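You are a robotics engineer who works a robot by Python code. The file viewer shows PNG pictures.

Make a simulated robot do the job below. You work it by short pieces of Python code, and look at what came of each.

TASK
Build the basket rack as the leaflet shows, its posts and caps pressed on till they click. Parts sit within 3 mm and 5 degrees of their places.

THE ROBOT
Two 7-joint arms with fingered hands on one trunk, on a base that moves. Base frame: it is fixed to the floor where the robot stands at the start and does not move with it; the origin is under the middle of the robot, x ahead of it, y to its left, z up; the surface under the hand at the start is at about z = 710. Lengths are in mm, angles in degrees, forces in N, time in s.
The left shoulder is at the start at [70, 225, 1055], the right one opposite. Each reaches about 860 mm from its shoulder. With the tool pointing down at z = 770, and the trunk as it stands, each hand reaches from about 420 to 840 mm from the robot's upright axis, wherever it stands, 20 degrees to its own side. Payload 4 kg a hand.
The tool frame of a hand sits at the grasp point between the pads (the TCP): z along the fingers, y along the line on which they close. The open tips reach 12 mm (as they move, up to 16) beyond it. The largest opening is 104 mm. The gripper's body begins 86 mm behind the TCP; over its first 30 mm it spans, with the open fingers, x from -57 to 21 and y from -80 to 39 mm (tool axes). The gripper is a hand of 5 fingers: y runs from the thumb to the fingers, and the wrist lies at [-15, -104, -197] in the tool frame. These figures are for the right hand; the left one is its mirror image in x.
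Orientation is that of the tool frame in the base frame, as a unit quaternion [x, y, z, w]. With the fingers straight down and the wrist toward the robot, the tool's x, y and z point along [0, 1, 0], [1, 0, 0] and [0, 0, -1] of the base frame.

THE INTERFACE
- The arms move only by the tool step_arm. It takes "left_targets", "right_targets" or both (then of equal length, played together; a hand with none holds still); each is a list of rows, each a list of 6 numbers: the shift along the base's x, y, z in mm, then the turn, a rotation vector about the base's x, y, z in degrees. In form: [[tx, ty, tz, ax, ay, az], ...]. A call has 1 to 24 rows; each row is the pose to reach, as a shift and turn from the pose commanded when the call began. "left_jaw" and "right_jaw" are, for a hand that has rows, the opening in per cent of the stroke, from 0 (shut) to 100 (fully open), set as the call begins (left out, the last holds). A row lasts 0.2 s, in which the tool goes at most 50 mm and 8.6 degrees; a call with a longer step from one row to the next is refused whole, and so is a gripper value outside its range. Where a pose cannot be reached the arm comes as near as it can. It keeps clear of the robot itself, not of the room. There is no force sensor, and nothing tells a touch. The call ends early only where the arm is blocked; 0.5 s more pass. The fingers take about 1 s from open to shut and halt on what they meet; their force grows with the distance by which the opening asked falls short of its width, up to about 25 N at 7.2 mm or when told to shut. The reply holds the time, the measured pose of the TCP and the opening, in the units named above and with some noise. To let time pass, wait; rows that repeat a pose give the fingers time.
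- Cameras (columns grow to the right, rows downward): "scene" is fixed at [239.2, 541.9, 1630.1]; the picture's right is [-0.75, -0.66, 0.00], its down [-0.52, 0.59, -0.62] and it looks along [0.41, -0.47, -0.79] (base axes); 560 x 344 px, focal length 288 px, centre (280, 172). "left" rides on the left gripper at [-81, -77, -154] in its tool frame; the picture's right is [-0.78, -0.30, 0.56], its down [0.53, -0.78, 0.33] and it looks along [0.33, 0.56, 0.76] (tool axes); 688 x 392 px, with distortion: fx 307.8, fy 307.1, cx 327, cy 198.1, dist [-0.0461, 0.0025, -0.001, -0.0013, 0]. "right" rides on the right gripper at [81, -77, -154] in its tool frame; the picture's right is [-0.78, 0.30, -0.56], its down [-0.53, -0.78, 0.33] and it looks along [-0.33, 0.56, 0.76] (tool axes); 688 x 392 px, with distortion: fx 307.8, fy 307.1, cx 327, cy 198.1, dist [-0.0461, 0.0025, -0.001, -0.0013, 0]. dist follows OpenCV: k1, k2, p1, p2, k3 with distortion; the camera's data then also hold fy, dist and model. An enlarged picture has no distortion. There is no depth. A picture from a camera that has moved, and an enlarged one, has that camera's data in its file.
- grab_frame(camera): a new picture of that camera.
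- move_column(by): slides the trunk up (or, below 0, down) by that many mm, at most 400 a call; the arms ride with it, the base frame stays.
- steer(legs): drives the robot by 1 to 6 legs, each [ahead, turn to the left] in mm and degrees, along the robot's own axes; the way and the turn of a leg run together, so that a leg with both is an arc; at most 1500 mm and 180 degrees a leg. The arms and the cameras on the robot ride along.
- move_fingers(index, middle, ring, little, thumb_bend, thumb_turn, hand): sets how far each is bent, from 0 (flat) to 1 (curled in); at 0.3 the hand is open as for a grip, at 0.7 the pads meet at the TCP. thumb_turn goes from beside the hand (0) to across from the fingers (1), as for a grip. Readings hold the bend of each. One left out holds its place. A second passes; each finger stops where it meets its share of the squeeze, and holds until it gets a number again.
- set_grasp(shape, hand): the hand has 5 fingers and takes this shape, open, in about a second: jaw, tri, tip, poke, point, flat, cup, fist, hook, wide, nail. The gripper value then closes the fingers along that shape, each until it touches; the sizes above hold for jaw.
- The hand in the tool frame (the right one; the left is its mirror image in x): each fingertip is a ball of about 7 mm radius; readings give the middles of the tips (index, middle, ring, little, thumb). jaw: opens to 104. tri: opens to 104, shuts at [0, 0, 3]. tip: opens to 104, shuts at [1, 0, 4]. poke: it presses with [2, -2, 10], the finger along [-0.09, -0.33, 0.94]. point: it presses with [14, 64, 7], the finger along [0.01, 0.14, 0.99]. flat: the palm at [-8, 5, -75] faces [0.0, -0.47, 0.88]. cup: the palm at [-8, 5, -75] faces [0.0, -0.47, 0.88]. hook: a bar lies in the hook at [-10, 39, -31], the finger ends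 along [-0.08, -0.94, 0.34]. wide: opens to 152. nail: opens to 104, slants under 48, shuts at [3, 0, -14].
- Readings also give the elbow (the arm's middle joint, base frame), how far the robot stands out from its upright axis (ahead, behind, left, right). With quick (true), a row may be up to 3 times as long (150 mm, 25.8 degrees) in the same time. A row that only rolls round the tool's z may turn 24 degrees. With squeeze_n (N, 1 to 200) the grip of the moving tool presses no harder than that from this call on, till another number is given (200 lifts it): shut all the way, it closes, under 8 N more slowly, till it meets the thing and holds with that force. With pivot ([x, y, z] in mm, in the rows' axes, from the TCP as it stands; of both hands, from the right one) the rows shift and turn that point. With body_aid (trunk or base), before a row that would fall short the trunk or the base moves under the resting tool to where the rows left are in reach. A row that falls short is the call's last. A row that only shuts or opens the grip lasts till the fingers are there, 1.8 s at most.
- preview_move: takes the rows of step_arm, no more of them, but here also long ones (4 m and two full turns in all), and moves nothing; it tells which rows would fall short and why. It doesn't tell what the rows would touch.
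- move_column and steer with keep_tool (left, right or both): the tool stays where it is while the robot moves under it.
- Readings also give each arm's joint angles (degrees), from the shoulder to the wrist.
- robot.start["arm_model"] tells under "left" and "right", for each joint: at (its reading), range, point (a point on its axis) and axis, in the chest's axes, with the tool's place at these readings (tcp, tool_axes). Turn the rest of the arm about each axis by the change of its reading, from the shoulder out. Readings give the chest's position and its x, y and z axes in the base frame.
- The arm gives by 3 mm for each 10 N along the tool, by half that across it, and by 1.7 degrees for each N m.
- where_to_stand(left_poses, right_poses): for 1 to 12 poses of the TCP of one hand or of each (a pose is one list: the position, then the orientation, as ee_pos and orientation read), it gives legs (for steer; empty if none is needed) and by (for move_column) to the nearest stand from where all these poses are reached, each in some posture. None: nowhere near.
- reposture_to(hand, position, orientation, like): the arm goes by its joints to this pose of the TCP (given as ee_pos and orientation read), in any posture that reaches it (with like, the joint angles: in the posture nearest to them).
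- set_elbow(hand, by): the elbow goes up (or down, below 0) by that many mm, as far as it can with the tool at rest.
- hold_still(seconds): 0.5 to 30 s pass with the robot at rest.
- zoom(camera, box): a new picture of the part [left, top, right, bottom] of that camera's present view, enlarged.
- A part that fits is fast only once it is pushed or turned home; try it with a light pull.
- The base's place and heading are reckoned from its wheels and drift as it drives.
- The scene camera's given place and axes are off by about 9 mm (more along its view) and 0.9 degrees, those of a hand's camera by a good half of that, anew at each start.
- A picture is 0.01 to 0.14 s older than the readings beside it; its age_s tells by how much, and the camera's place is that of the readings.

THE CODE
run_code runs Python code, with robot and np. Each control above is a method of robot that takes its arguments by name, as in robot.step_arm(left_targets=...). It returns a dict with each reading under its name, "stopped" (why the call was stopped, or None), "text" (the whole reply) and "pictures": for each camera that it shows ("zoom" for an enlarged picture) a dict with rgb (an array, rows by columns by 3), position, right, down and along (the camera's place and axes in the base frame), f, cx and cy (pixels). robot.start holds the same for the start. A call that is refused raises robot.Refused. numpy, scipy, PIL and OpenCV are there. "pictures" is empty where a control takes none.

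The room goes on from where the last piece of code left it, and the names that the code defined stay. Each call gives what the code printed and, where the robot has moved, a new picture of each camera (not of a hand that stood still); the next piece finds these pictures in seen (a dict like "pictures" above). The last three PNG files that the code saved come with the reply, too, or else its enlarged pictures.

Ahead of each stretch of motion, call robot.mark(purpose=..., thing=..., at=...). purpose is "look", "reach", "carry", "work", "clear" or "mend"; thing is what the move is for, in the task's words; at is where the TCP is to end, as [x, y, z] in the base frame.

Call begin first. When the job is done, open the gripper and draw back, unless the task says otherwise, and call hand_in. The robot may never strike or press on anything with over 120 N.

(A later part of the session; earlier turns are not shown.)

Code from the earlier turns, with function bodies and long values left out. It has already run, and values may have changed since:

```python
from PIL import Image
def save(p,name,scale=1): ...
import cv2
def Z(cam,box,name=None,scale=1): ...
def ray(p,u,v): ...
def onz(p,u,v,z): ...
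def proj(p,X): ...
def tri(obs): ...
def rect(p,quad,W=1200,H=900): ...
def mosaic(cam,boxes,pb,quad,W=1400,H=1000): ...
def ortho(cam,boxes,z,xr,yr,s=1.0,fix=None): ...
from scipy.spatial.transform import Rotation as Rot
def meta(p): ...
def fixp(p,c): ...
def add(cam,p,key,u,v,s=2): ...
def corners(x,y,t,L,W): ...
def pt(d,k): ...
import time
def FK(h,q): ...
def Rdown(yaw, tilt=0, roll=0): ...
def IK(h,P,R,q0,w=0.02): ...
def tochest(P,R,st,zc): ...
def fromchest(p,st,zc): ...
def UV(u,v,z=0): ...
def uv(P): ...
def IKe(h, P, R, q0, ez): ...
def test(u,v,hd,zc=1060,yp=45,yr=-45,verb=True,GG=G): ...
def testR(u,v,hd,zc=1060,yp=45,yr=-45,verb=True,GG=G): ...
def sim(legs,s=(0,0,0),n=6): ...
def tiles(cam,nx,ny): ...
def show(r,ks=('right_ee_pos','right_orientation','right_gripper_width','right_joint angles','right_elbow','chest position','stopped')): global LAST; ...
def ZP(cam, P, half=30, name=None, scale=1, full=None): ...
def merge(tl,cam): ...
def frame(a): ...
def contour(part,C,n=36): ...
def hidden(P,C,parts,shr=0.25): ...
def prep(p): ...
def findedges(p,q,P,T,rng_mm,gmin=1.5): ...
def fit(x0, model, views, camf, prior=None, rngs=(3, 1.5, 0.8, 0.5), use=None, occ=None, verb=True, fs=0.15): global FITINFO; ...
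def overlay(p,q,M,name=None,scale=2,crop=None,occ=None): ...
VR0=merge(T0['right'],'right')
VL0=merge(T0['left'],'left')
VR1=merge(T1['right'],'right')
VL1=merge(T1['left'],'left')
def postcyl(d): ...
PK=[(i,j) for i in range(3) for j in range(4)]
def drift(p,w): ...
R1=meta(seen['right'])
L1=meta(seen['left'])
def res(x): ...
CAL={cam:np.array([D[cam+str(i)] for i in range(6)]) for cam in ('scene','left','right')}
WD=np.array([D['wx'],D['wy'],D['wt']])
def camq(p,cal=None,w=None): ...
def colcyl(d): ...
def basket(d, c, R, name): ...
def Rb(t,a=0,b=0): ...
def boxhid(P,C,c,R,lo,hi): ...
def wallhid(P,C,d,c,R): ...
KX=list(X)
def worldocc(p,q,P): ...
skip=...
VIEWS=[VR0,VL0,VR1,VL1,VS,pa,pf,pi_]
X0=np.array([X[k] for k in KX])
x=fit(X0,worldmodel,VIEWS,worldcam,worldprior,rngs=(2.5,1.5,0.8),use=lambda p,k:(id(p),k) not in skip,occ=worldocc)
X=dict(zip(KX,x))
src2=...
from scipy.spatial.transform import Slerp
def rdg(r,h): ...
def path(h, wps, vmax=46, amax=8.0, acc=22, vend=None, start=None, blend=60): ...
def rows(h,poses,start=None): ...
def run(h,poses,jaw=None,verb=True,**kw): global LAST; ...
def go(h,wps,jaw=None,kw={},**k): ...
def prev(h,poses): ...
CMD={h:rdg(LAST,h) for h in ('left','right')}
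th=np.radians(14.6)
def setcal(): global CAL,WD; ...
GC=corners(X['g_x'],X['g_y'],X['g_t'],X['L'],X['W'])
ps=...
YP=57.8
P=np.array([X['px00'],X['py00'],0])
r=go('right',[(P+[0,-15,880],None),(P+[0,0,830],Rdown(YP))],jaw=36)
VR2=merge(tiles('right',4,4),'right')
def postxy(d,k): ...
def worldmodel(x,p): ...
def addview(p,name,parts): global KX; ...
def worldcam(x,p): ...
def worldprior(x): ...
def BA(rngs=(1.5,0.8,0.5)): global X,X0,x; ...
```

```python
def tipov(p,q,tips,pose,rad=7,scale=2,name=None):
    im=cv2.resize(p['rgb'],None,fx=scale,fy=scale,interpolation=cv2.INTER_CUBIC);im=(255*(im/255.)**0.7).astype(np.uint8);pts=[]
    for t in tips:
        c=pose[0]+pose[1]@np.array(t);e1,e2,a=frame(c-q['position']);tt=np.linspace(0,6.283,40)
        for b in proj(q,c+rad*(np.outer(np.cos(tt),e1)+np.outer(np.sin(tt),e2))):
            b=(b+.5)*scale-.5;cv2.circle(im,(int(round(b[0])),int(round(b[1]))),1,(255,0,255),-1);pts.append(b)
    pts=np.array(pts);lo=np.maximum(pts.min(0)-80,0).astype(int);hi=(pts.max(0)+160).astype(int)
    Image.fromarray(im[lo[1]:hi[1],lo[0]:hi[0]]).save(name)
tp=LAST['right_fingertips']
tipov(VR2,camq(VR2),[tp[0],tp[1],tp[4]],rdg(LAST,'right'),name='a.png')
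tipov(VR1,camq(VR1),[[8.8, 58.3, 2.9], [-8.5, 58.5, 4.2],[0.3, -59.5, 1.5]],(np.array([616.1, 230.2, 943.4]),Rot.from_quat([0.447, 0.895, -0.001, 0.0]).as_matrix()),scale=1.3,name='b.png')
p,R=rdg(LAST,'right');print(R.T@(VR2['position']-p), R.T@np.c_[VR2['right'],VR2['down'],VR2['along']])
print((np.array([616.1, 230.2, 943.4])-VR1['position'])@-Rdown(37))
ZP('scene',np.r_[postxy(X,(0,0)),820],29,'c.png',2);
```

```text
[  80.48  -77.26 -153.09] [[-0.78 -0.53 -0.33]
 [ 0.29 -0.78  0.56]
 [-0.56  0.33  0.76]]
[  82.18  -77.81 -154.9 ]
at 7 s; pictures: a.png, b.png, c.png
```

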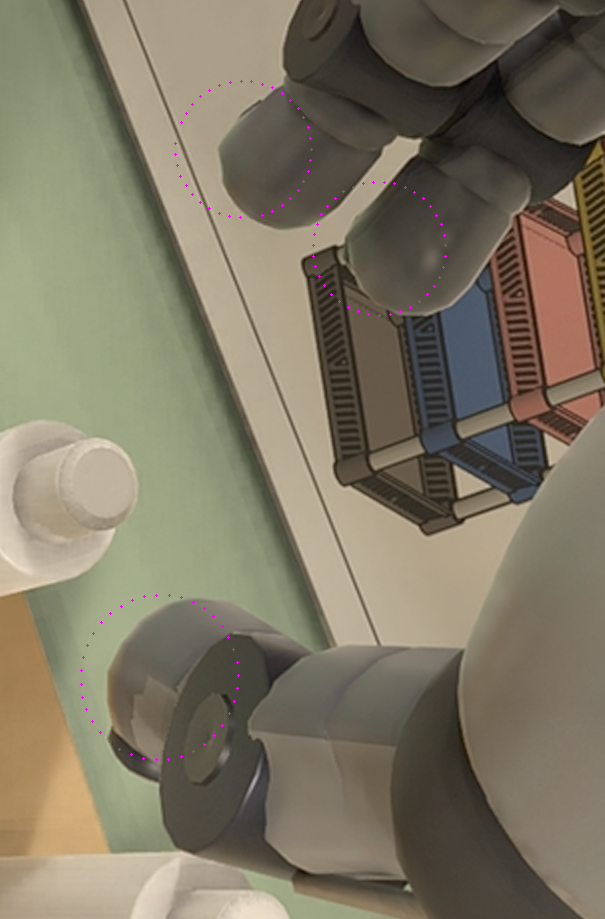

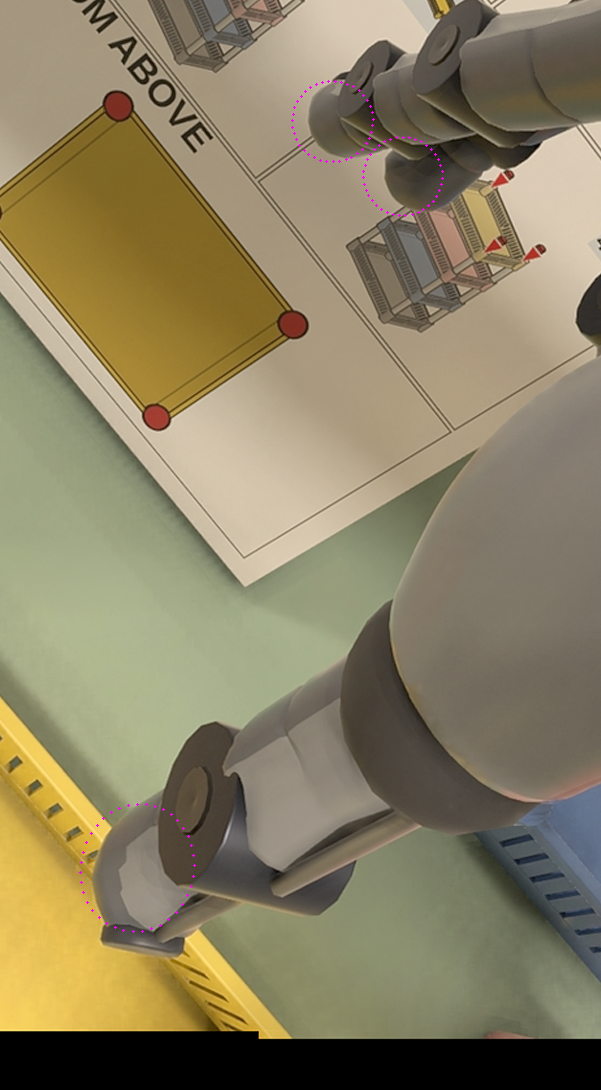

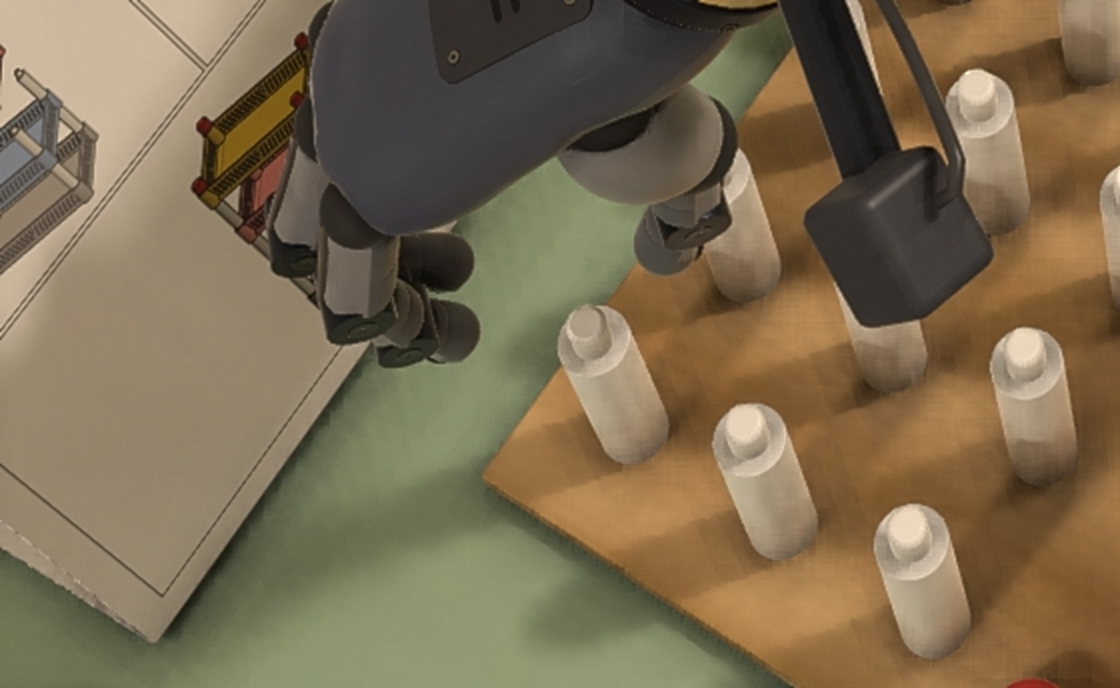

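```python
np.set_printoptions(precision=4,suppress=True)
for p in (r['pictures']['right'],VR2,seen['right'],robot.grab_frame(camera='right')['pictures']['right']): print(p['position'],p['along'],p['right'],p['age_s'])
for p in (L1,VL1,robot.grab_frame(camera='left')['pictures']['left']): print(p['position'],p['along'],p['right'],p['age_s'])
for p in (R1,VR1): print(p['position'],p['along'],p['right'],p['age_s'])
print(r['text'])
print(robot.grab_frame(camera='right')['text'],robot.grab_frame(camera='right')['taken'])
np.set_printoptions(precision=2,suppress=True)
```

```text
Traceback (most recent call last):
  File "code22", line 2, in <module>
    for p in (r['pictures']['right'],VR2,seen['right'],robot.grab_frame(camera='right')['pictures']['right']): print(p['position'],p['along'],p['right'],p['age_s'])
              ~~~~~~~~~~~~~^^^^^^^^^
KeyError: 'right'
at 7 s; pictures: none, as the robot has not moved
```

```python
np.set_printoptions(precision=4,suppress=True)
print(r['pictures'].keys(),seen.keys())
for p in (VR2,seen['right'],robot.grab_frame(camera='right')['pictures']['right']): print(p['position'],p['along'],p['right'],p['age_s'])
for p in (L1,VL1,robot.grab_frame(camera='left')['pictures']['left']): print(p['position'],p['along'],p['right'],p['age_s'])
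for p in (R1,VR1): print(p['position'],p['along'],p['right'],p['age_s'])
print(r['text'])
print(robot.grab_frame(camera='right')['text'],robot.grab_frame(camera='right')['taken'])
np.set_printoptions(precision=2,suppress=True)
```

```text
dict_keys([]) dict_keys(['scene', 'right', 'left'])
[467.8 432.8 984.3] [ 0.5778  0.2921 -0.7622] [ 0.8151 -0.1592  0.5569] 0.028
[467.8 432.8 984.3] [ 0.5778  0.2921 -0.7622] [ 0.8151 -0.1592  0.5569] 0.028
[467.8 432.8 984.3] [ 0.5778  0.2921 -0.7622] [ 0.8151 -0.1592  0.5569] 0.028
[ 293.   444.2 1125.8] [ 0.2419  0.6004 -0.7623] [ 0.2295 -0.7986 -0.5562] 0.038
[ 293.   444.2 1125.8] [ 0.2419  0.6004 -0.7623] [ 0.2295 -0.7986 -0.5562] 0.038
[ 292.8  444.3 1125.7] [ 0.2421  0.6005 -0.7621] [ 0.2297 -0.7986 -0.5562] 0.045
[ 504.5  249.  1098.3] [ 0.6444  0.0684 -0.7616] [ 0.704  -0.4418  0.556 ] 0.021
[ 504.5  249.  1098.3] [ 0.6444  0.0684 -0.7616] [ 0.704  -0.4418  0.556 ] 0.021
time_s: 7.1
left_ee_pos: [304.9, 554.1, 969.3]
left_orientation: [0.446, 0.895, 0.0, 0.0]
left_gripper_width: 103.7
left_shape: jaw
left_bend: [0.3, 0.3, 0.3, 0.3, 0.3, 0.97]
left_fingertips: [[-6.7, 58.3, 2.8], [10.5, 58.9, 3.7], [27.4, 60.5, -0.6], [43.5, 57.2, -19.3], [0.5, -59.5, 2.0]]
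left_joint angles: [38.1, 64.4, -1.9, 125.1, 68.2, -103.9, 33.1]
left_elbow: [-12.7, 523.2, 956.8]
right_ee_pos: [576.8, 455.2, 831.0]
right_orientation: [0.275, 0.961, -0.002, 0.0]
right_gripper_width: 37.0
right_shape: tri
right_bend: [0.56, 0.56, 0.95, 0.96, 0.56, 1.0]
right_fingertips: [[9.6, 26.1, 4.2], [-9.0, 24.8, 4.0], [-25.1, -6.6, -54.8], [-37.2, -7.8, -61.6], [0.3, -26.4, 3.0]]
right_joint angles: [87.7, 3.7, -91.5, 75.7, -122.5, 66.0, -121.8]
right_elbow: [622.2, 60.6, 1036.7]
right joints allow a turn about the tool's z of: [60.0, -30.0]
trunk travel left (down, up): [-550.0, 390.0]
robot x, y, heading: [163.5, -0.9, 37.0]
stands out: [670.0, 270.0, 602.0, 308.0]
chest position: [161.2, -0.5, 1054.7]
chest axes: [[0.7985, 0.6019, -0.0001], [-0.6019, 0.7985, -0.0003], [-0.0001, 0.0002, 1.0]]
taken
at 7 s; pictures: none, as the robot has not moved
```

```python
a=ZP('scene',np.r_[postxy(X,(0,0)),830],29);b=ZP('left',np.r_[postxy(X,(0,0)),830],33)
tipov(a,camq(a),[tp[0],tp[1],tp[4]],rdg(LAST,'right'),scale=3,name='a.png')
save(b,'b.png',1.5)
print(proj(camq(b),rdg(LAST,'right')[0]))
```

```text
[[323.65 184.66]]
at 7 s; pictures: a.png, b.png
```

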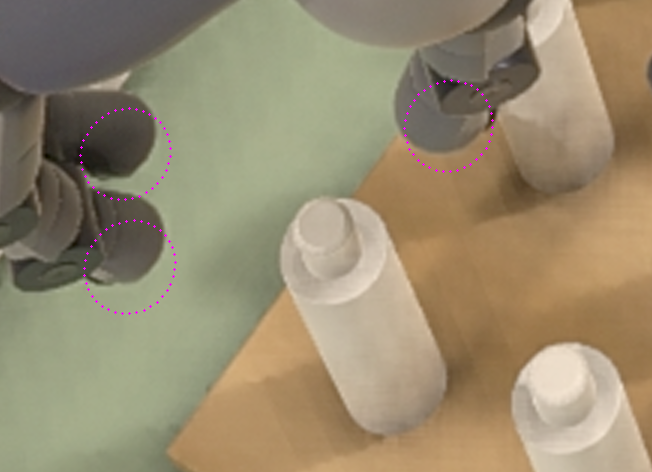

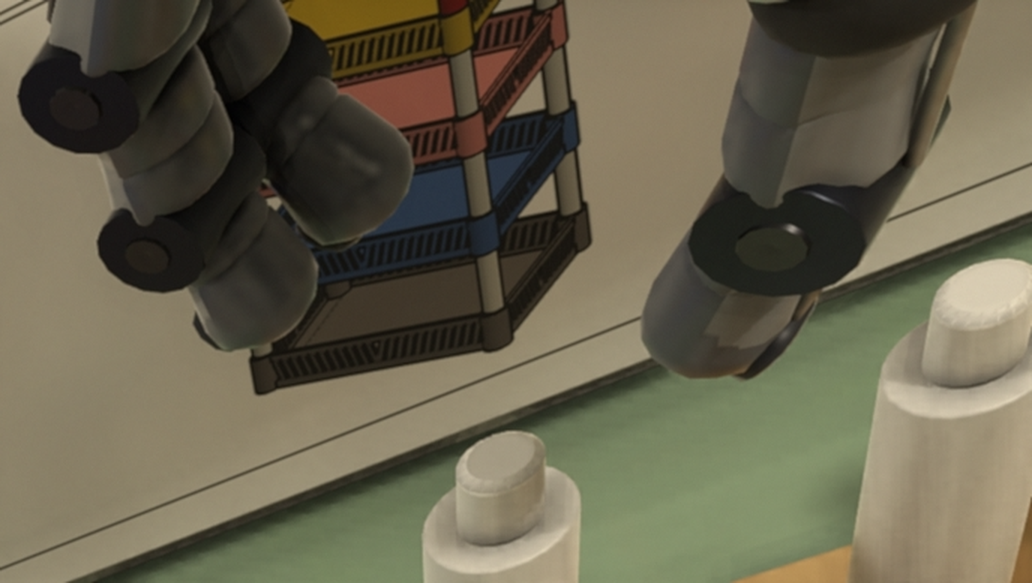

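```python
tipov(b,camq(b),[tp[0],tp[1],tp[4]],rdg(LAST,'right'),scale=1.5,name='b.png')
p,R=rdg(LAST,'right')
for n,v in (('scene',a),('left',b),('right',VR2)):
    q=camq(v);c=proj(q,p)[0]
    print(n,[ (proj(q,p+R[:,i])[0]-c).round(2) for i in range(3)])
```

```text
scene [array([0.26, 1.97]), array([-2.08,  0.53]), array([0.37, 0.77])]
left [array([-3.71,  4.43]), array([-5.33, -0.89]), array([0.05, 4.01])]
right [array([-4.09, -2.42]), array([ 1.5 , -4.62]), array([-2.89,  1.  ])]
at 7 s; pictures: b.png
```

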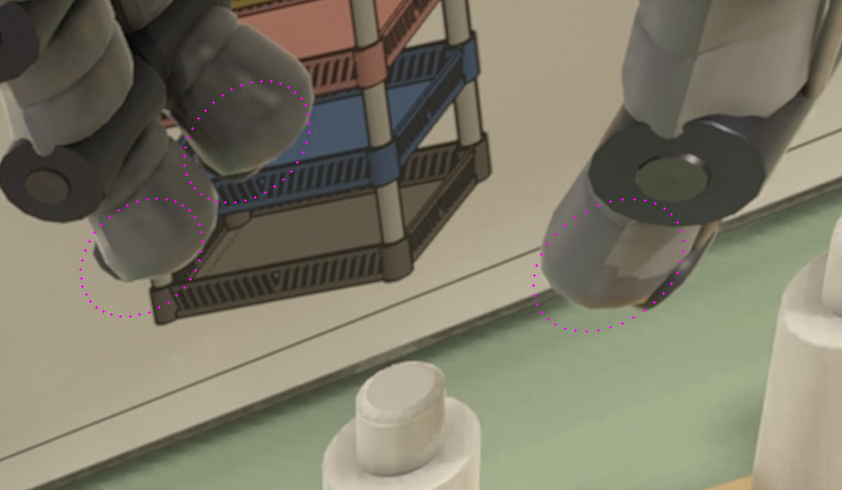

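```python
RM=np.array([[-0.78,-0.53,-0.33],[0.30,-0.78,0.56],[-0.56,0.33,0.76]])
Rm=[Rot.from_matrix(R0.T@np.c_[v['right'],v['down'],v['along']]) for R0,v in ((rdg(LAST,'right')[1],VR2),(Rdown(37),VR1),(rdg(robot.start,'right')[1],VR0))]
print([np.degrees((m*Rm[0].inv()).as_rotvec()) for m in Rm])
RM=Rot.concatenate(Rm).mean().as_matrix();print(RM)
def toolpose(p):
    R=Rot.from_matrix(np.c_[p['right'],p['down'],p['along']]@RM.T).as_matrix()
    return np.array(p['position'])-R@np.array([81,-77,-154.]),R
def tp_now():
    return toolpose(robot.grab_frame(camera='right')['pictures']['right'])
p,R=tp_now();off=p-CMD['right'][0];print(p,off,np.degrees(Rot.from_matrix(R@CMD['right'][1].T).as_rotvec()))
GO=np.array([-1.2,1.4,0])
tgt=np.r_[postxy(X,(0,0)),770]-Rdown(YP)@GO-off
go('right',[(tgt,Rdown(YP))],acc=16,vmax=30)
p,R=tp_now();print('tool',p,'post in tool',R.T@(np.r_[postxy(X,(0,0)),770]-p))
va=ZP('right',np.r_[postxy(X,(0,0)),760],55);vb=ZP('left',np.r_[postxy(X,(0,0)),760],50)
M={0:(np.r_[postxy(X,(0,0)),X['zb']],[0,0,1],postcyl(X))}
overlay(va,camq(va),M,'a.png');overlay(vb,camq(vb),M,'b.png');
```

```text
[array([0., 0., 0.]), array([ 0.1 ,  0.05, -0.11]), array([ 0.05,  0.02, -0.13])]
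[[-0.78 -0.53 -0.33]
 [ 0.3  -0.78  0.56]
 [-0.56  0.33  0.76]]
[577.25 454.62 830.19] [-1.07  1.22  0.19] [-0.19  0.02  0.18]
t=8.1 rows=3 pos=[576. 453. 770.] err=[-1.1   1.14  0.19] rot=[-0.19  0.17  0.26] w=37.0 q=[  82.    3.  -95.   74. -128.   61. -119.] elbow=[  99.  610. 1012.] chest=1054.8
tool [574.93 453.17 770.97] post in tool [-2.19  1.9   0.96]
at 8 s; pictures: scene, right, a.png, b.png
```

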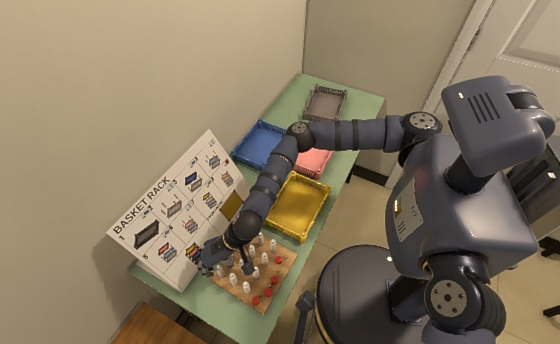

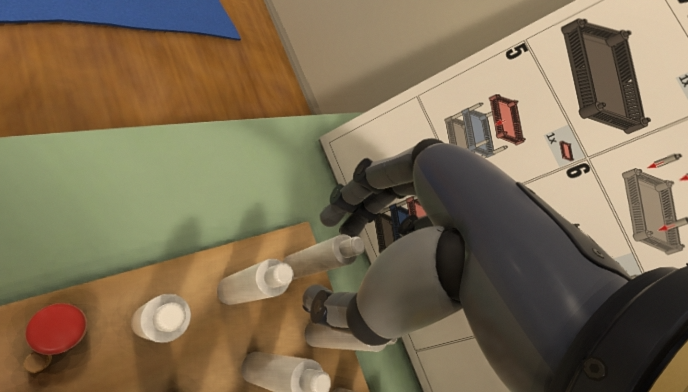

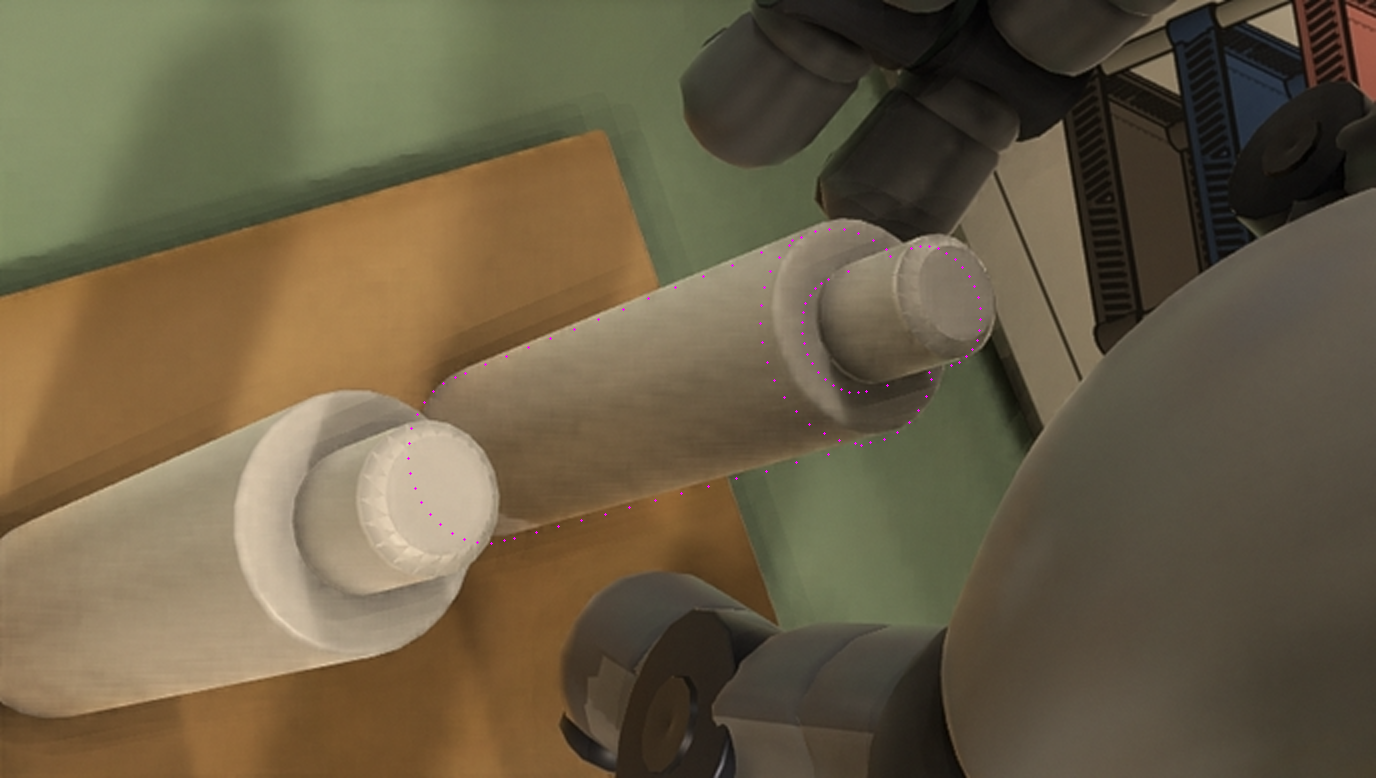

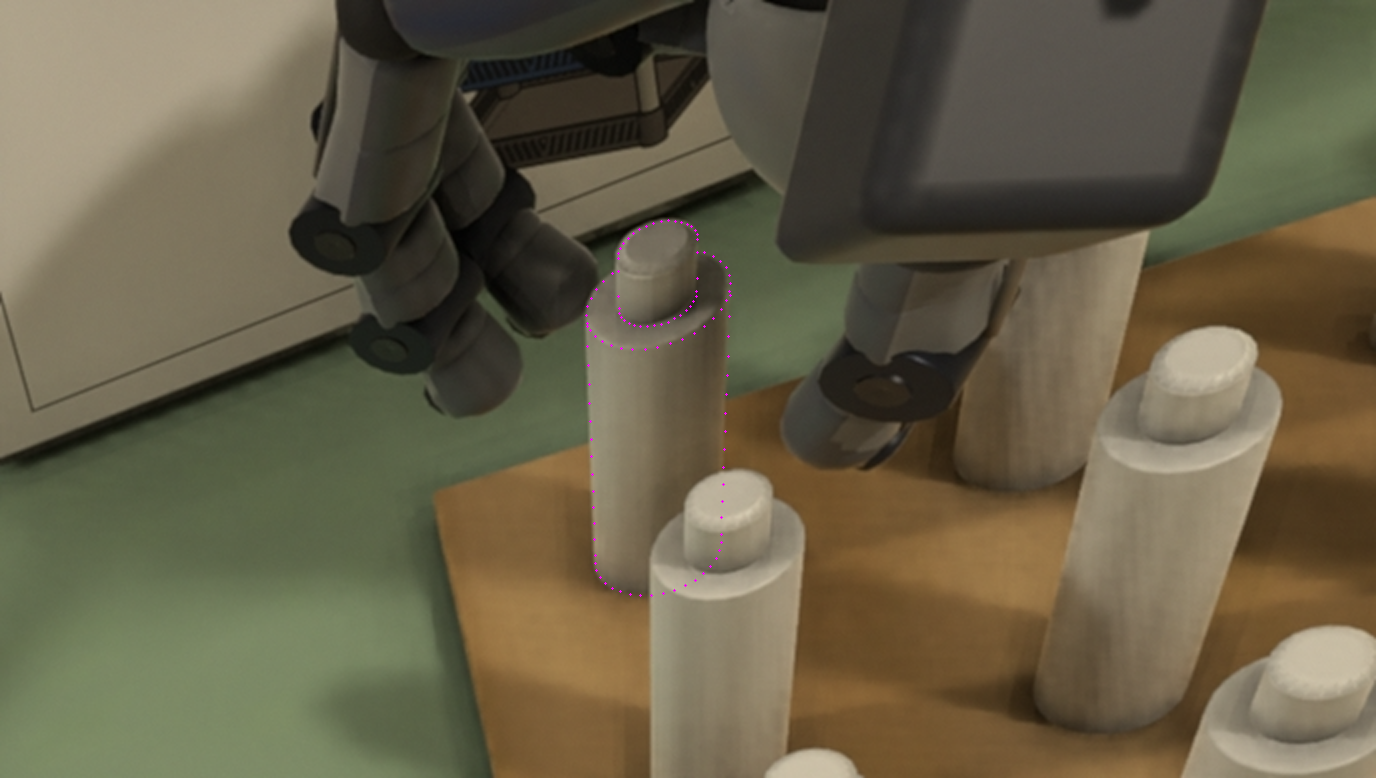

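```python
VR3=merge(tiles('right',4,4),'right');VR3['tcp']=rdg(LAST,'right');VR3['thr']=15
VR2['tcp']=(np.array([576.8,455.2,831.]),Rot.from_quat([0.275,0.961,-0.002,0.0]).as_matrix())
VR1['tcp']=(np.array([616.05,230.15,943.5]),Rdown(37));VR0['tcp']=rdg(robot.start,'right')
def locate(v,M,rngs=(2.5,1.2,0.6),occ=None):
    q0=camq(v)
    def cf(x,p):
        q=dict(q0);q['position']=q0['position']+x[:3];return q
    return fit(np.zeros(3),lambda x,p:M,[v],cf,rngs=rngs,occ=occ)
MP=worldmodel(x,{'parts':['posts']})
for v in (VR1,VR2,VR3):
    d=locate(v,MP);p,R=toolpose(v);print('shift',d,'cam-tcp',p-v['tcp'][0],'true-tcp',p+d-v['tcp'][0],'in tool',R.T@(p+d-v['tcp'][0]))
print('post in tool',R.T@(np.r_[postxy(X,(0,0)),770]-p-d))
```

```text
n 1358 med|r| mm 0.088 inl 0.9
shift [ 0.6  -0.29 -0.36] cam-tcp [-1.45  0.54  0.69] true-tcp [-0.85  0.25  0.34] in tool [ 0.71 -0.53 -0.33]
n 650 med|r| mm 0.069 inl 0.94
shift [-0.15 -0.02  0.09] cam-tcp [ 0.45 -0.58 -0.81] true-tcp [ 0.3  -0.6  -0.73] in tool [-0.57 -0.35  0.73]
n 520 med|r| mm 0.068 inl 0.95
shift [-0.03 -0.42 -1.98] cam-tcp [-1.07  0.17  0.97] true-tcp [-1.1  -0.25 -1.02] in tool [ 0.8  -0.79  1.02]
post in tool [-2.    2.27 -1.02]
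at 8 s; pictures: 180_zoom.png, 181_zoom.png, 182_zoom.png
```

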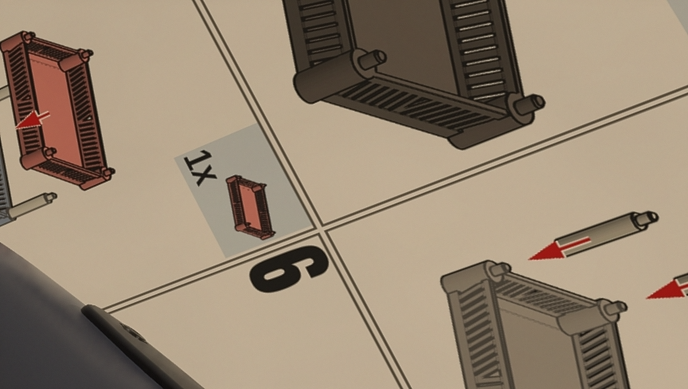

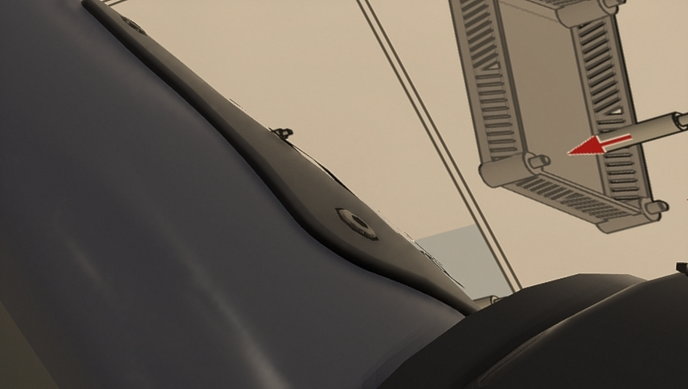

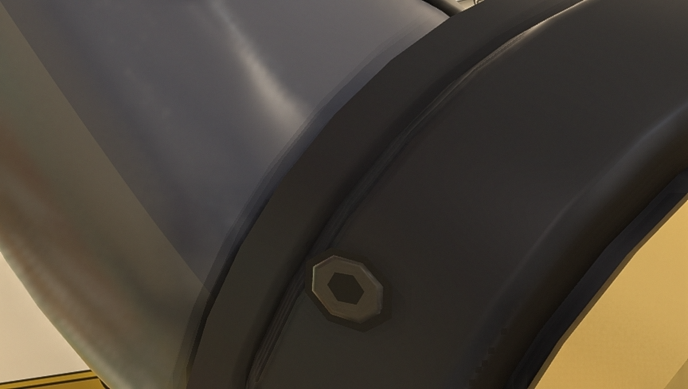

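```python
r=run('right',[CMD['right']],jaw=0)
print(r['right_fingertips'],r['right_bend'])
def axis(a,b): 
    v=np.array([np.tan(np.radians(a)),np.tan(np.radians(b)),1.]);return v/np.linalg.norm(v)
def toolcam(p):
    # camera of picture p in the tool frame (calibrated)
    q={k:v for k,v in p.items() if k not in('rgb','g','dark')};q['position']=np.array([81,-77,-154.]);q['right'],q['down'],q['along']=RM.T
    return fixp(q,CAL['right'])
FT={'cam':'right'}
def ZT(P,half=50):
    f=robot.grab_frame(camera='right')['pictures']['right'];u,v=proj(toolcam(f),P)[0];hw=half*688/392
    u=np.clip(u,hw,688-hw);v=np.clip(v,half,392-half)
    p=Z('right',[round(u-hw),round(v-half),round(u+hw),round(v+half)]);p['cam']='right';return p
va=ZT([0,0,12],50);vb=ZP('left',np.r_[postxy(X,(0,0)),760],50)
M0={0:(np.array([-2,2.27,769-X['zb']]),[0,0,-1],postcyl(X))}
overlay(va,toolcam(va),M0,'a.png');overlay(vb,camq(vb),M,'b.png');
```

```text
t=9.6 rows=1 pos=[576.3 452.8 770.4] err=[-0.8   0.94  0.59] rot=[-0.22  0.06  0.26] w=10.2 q=[  82.    3.  -95.   75. -128.   61. -119.] elbow=[  99.  610. 1012.] chest=1054.7
[[8.2, 12.9, 4.0], [-9.7, 10.2, 3.4], [-24.3, -7.7, -57.0], [-36.6, -8.2, -62.4], [-0.7, -13.5, 3.2]] [0.66, 0.68, 0.96, 0.97, 0.66, 1.0]
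at 10 s; pictures: scene, right, a.png, b.png
```

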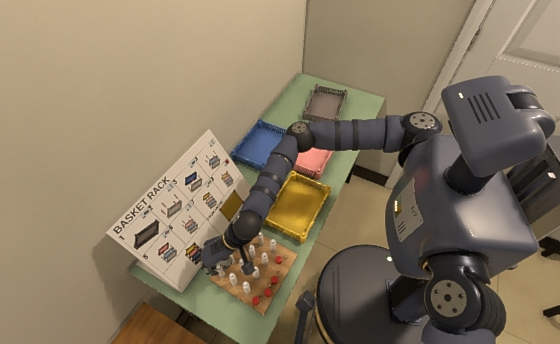

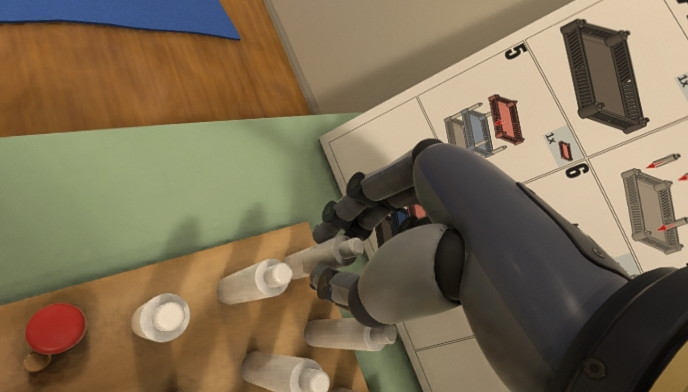

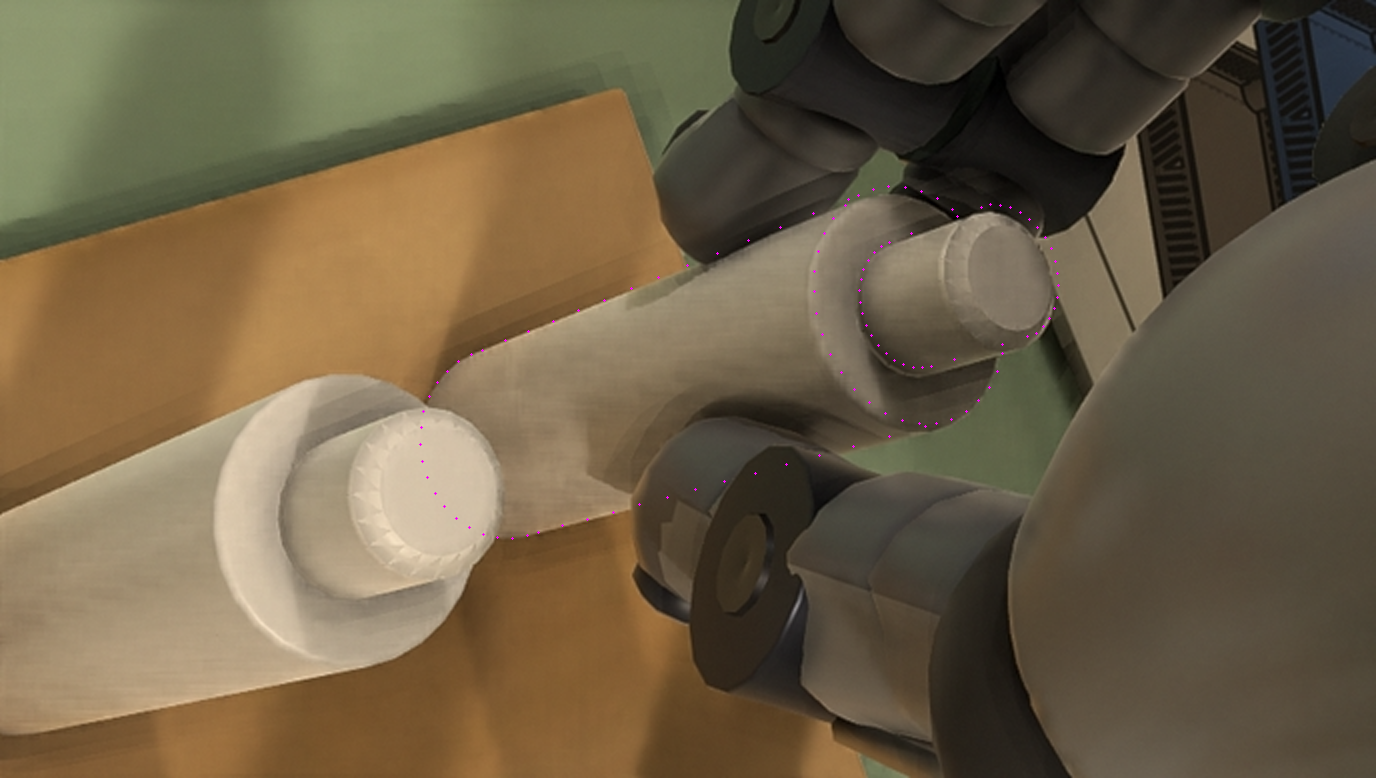

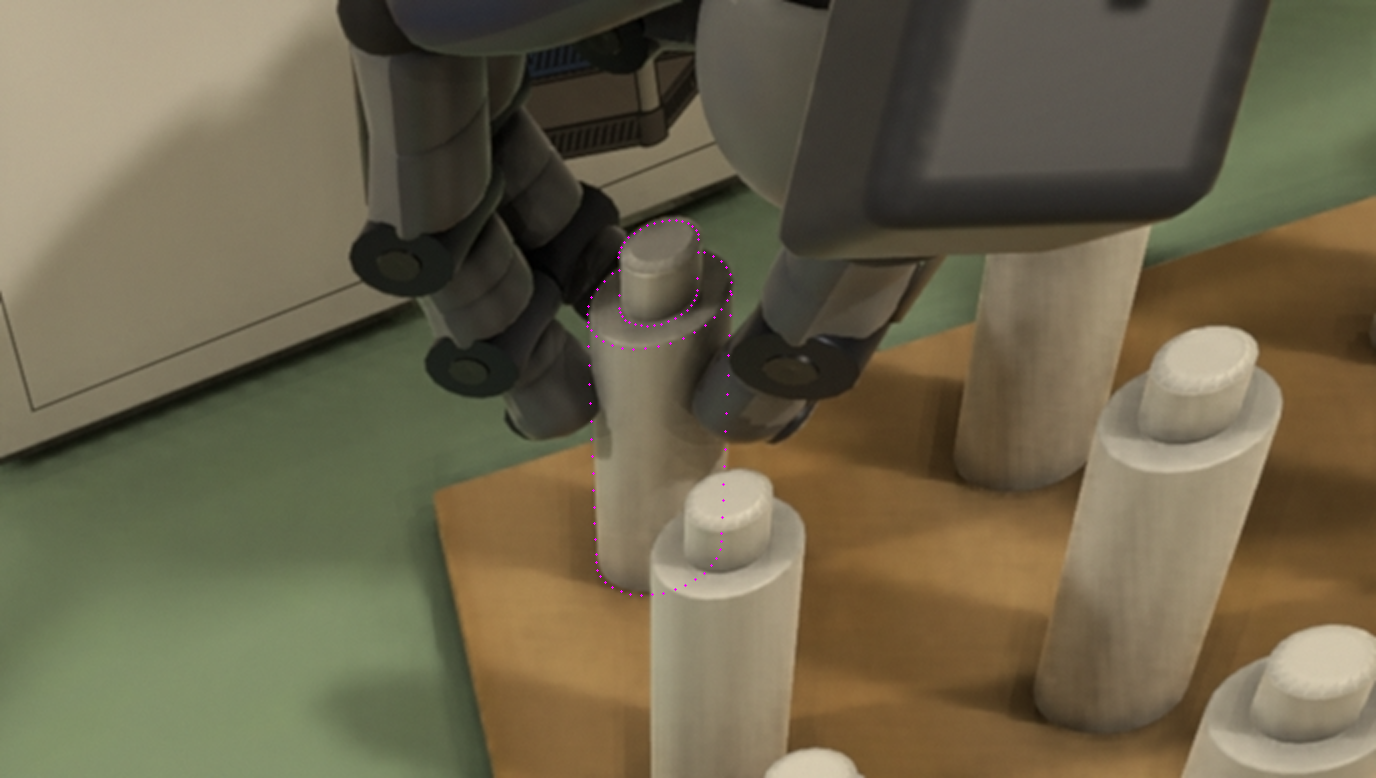

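```python
GO=np.array([-3.0,1.7,0])
robot.mark(purpose='carry',thing='post',at=[958,-493,801])
p0,R0=CMD['right']
r=run('right',[(p0+[0,0,z],R0) for z in (6,18,42,74,95)])
print(r['right_fingertips'])
def inhand(x0=None,cyl=None,zc=12,half=55,name='a.png',rngs=(3,1.5,0.7,0.4),zs=1.5):
    v=ZT([0,0,zc],half);v['thr']=0;q=toolcam(v);cyl=cyl or postcyl(X)
    x0=np.array([GO[0],GO[1],50.,0,0] if x0 is None else x0)
    def md(x,p): return {0:(x[:3],-axis(-x[3],-x[4]),cyl)}
    tips=np.array(LAST['right_fingertips'])+[-2.9,1.2,-1.5]
    def occ(p,q,P):
        t=tips[4];d=np.array([0,-0.6,-0.8]);e1=np.array([0,0,0])
        pp=P-q['position'];pp/=np.linalg.norm(pp,axis=1)[:,None];o=np.zeros(len(P),bool)
        for s in np.arange(0,50,3):
            c=t+d*s-q['position'];o|=np.linalg.norm(np.cross(pp,c),axis=1)<8.3+0.12*s
        return o
    xx=fit(x0,md,[v],lambda x,p:q,lambda x:np.r_[(x[2]-x0[2])/zs*0.3],rngs=rngs,occ=occ)
    if name: overlay(v,q,md(xx,v),name,occ=occ)
    return xx
h=inhand();print('bottom centre, tilt (top toward +x,+y)',h)
p,R=tp_now();Bw=p+R@h[:3];aw=R@(-axis(-h[3],-h[4]))
vb=ZP('left',Bw+[0,0,40],60);overlay(vb,camq(vb),{0:(Bw,aw,postcyl(X))},'b.png');print(Bw,aw)
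```

```text
t=11.1 rows=5 pos=[576.7 452.2 866. ] err=[-0.4   0.34  1.19] rot=[-0.08  0.14  0.26] w=8.0 q=[  91.    4.  -90.   77. -119.   68. -122.] elbow=[ 100.  613. 1062.] chest=1054.7
[[9.1, 14.1, 5.0], [-12.2, 6.7, 1.8], [-24.5, -5.6, -65.6], [-37.8, -6.2, -69.9], [0.7, -12.4, 1.8]]
n 89 med|r| mm 0.174 inl 0.69
bottom centre, tilt (top toward +x,+y) [-2.09 -0.02 47.79  0.2   0.64]
[577.7  450.9  818.45] [0.   0.02 1.  ]
at 11 s; pictures: scene, right, a.png, b.png
```

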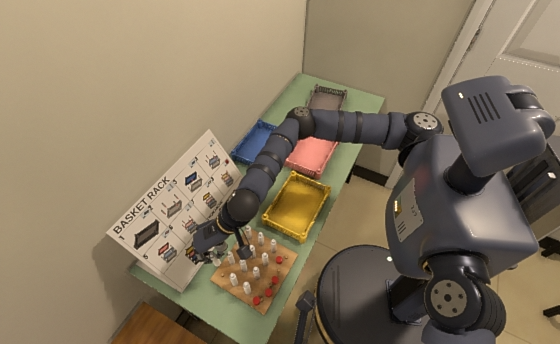

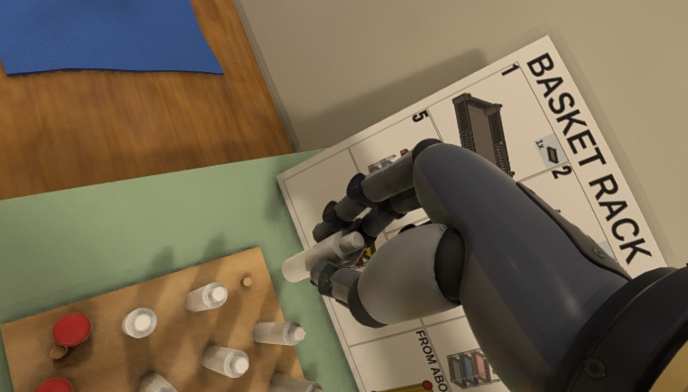

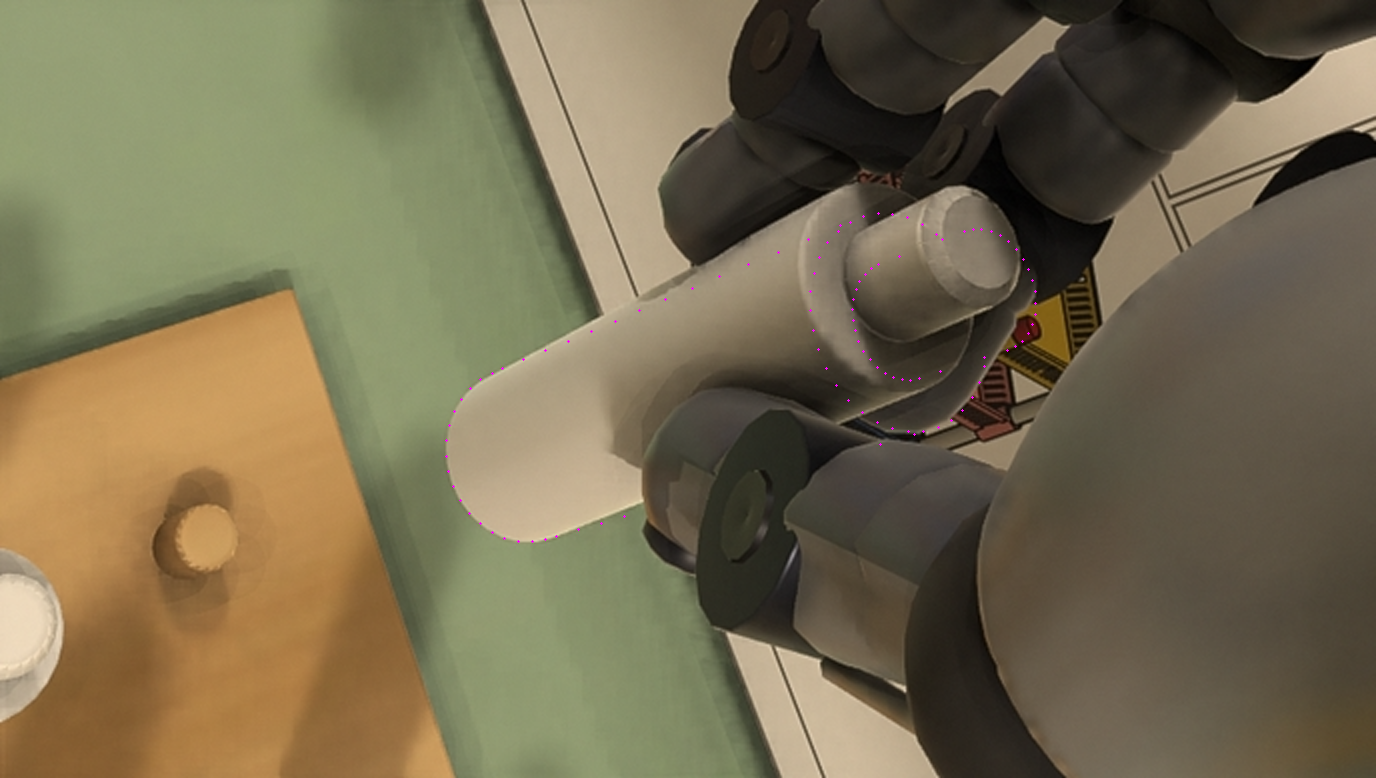

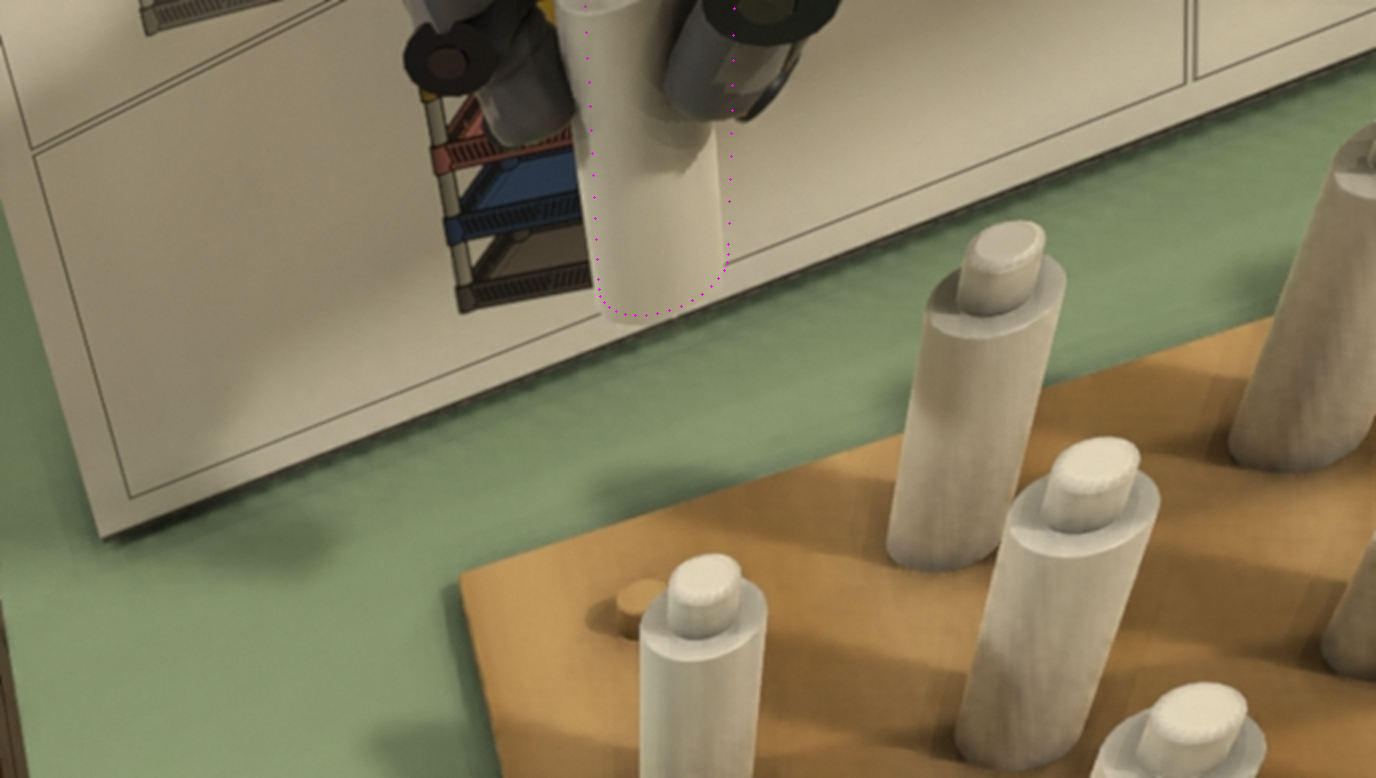

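```python
def thumbocc(tips):
    def occ(p,q,P):
        t=tips[4];d=np.array([0,-0.6,-0.8])
        pp=P-q['position'];pp/=np.linalg.norm(pp,axis=1)[:,None];o=np.zeros(len(P),bool)
        for s in np.arange(0,50,3):
            c=t+d*s-q['position'];o|=np.linalg.norm(np.cross(pp,c),axis=1)<8.3+0.12*s
        return o
    return occ
def escore(v,q,part,occ=None,tol=0.35):
    P,T=contour(part,q['position']);vis=~hidden(P,q['position'],[part])
    if occ: vis&=~occ(v,q,P)
    e,nn,ok,w,sc=findedges(v,q,P,T,tol,gmin=2.5)
    d=np.abs(((proj(q,P)-e)*nn).sum(1))/sc
    return float(np.sum((ok&(d<tol))*vis*w)/max(vis.sum(),1))
def inhand(x0=None,cyl=None,zc=12,half=55,name='a.png',zs=1.5,v=None,multi=True):
    v=v or ZT([0,0,zc],half);v['thr']=0;q=toolcam(v);cyl=cyl or postcyl(X)
    x0=np.array([GO[0],GO[1],50.,0,0] if x0 is None else x0,float)
    def md(x,p): return {0:(x[:3],-axis(-x[3],-x[4]),cyl)}
    occ=thumbocc(np.array(LAST['right_fingertips'])+[-2.9,1.2,-1.5]);best=[]
    for da,db in ([(0,0),(4,0),(-4,0),(0,4),(0,-4),(4,4),(4,-4),(-4,4),(-4,-4)] if multi else [(0,0)]):
        k=(x0[2]-3)*np.pi/180;xi=x0+[-da*k,-db*k,0,da,db]
        try: xx=fit(xi,md,[v],lambda x,p:q,lambda x:np.r_[(x[2]-x0[2])/zs*0.3],rngs=(3,1.5,0.7,0.4),occ=occ,verb=False)
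        except Exception as e: continue
        best.append((escore(v,q,md(xx,v)[0],occ),xx))
    best.sort(key=lambda b:-b[0]);xx=best[0][1]
    print('inhand',[(round(s,2),b) for s,b in best[:3]])
    if name: overlay(v,q,md(xx,v),name,occ=occ)
    return xx
h=inhand()
p,R=tp_now();Bw=p+R@h[:3];aw=R@(-axis(-h[3],-h[4]))
vb=ZP('left',Bw+[0,0,40],60);overlay(vb,camq(vb),{0:(Bw,aw,postcyl(X))},'b.png');print(Bw,aw)
```

```text
inhand [(0.95, array([-2.78,  0.38, 49.45,  1.65,  3.21])), (0.64, array([-1.21, -0.86, 45.33,  1.7 ,  1.78])), (0.64, array([-1.17, -0.88, 45.25,  1.68,  1.81]))]
[578.5  450.87 816.79] [0.01 0.07 1.  ]
at 11 s; pictures: a.png, b.png
```

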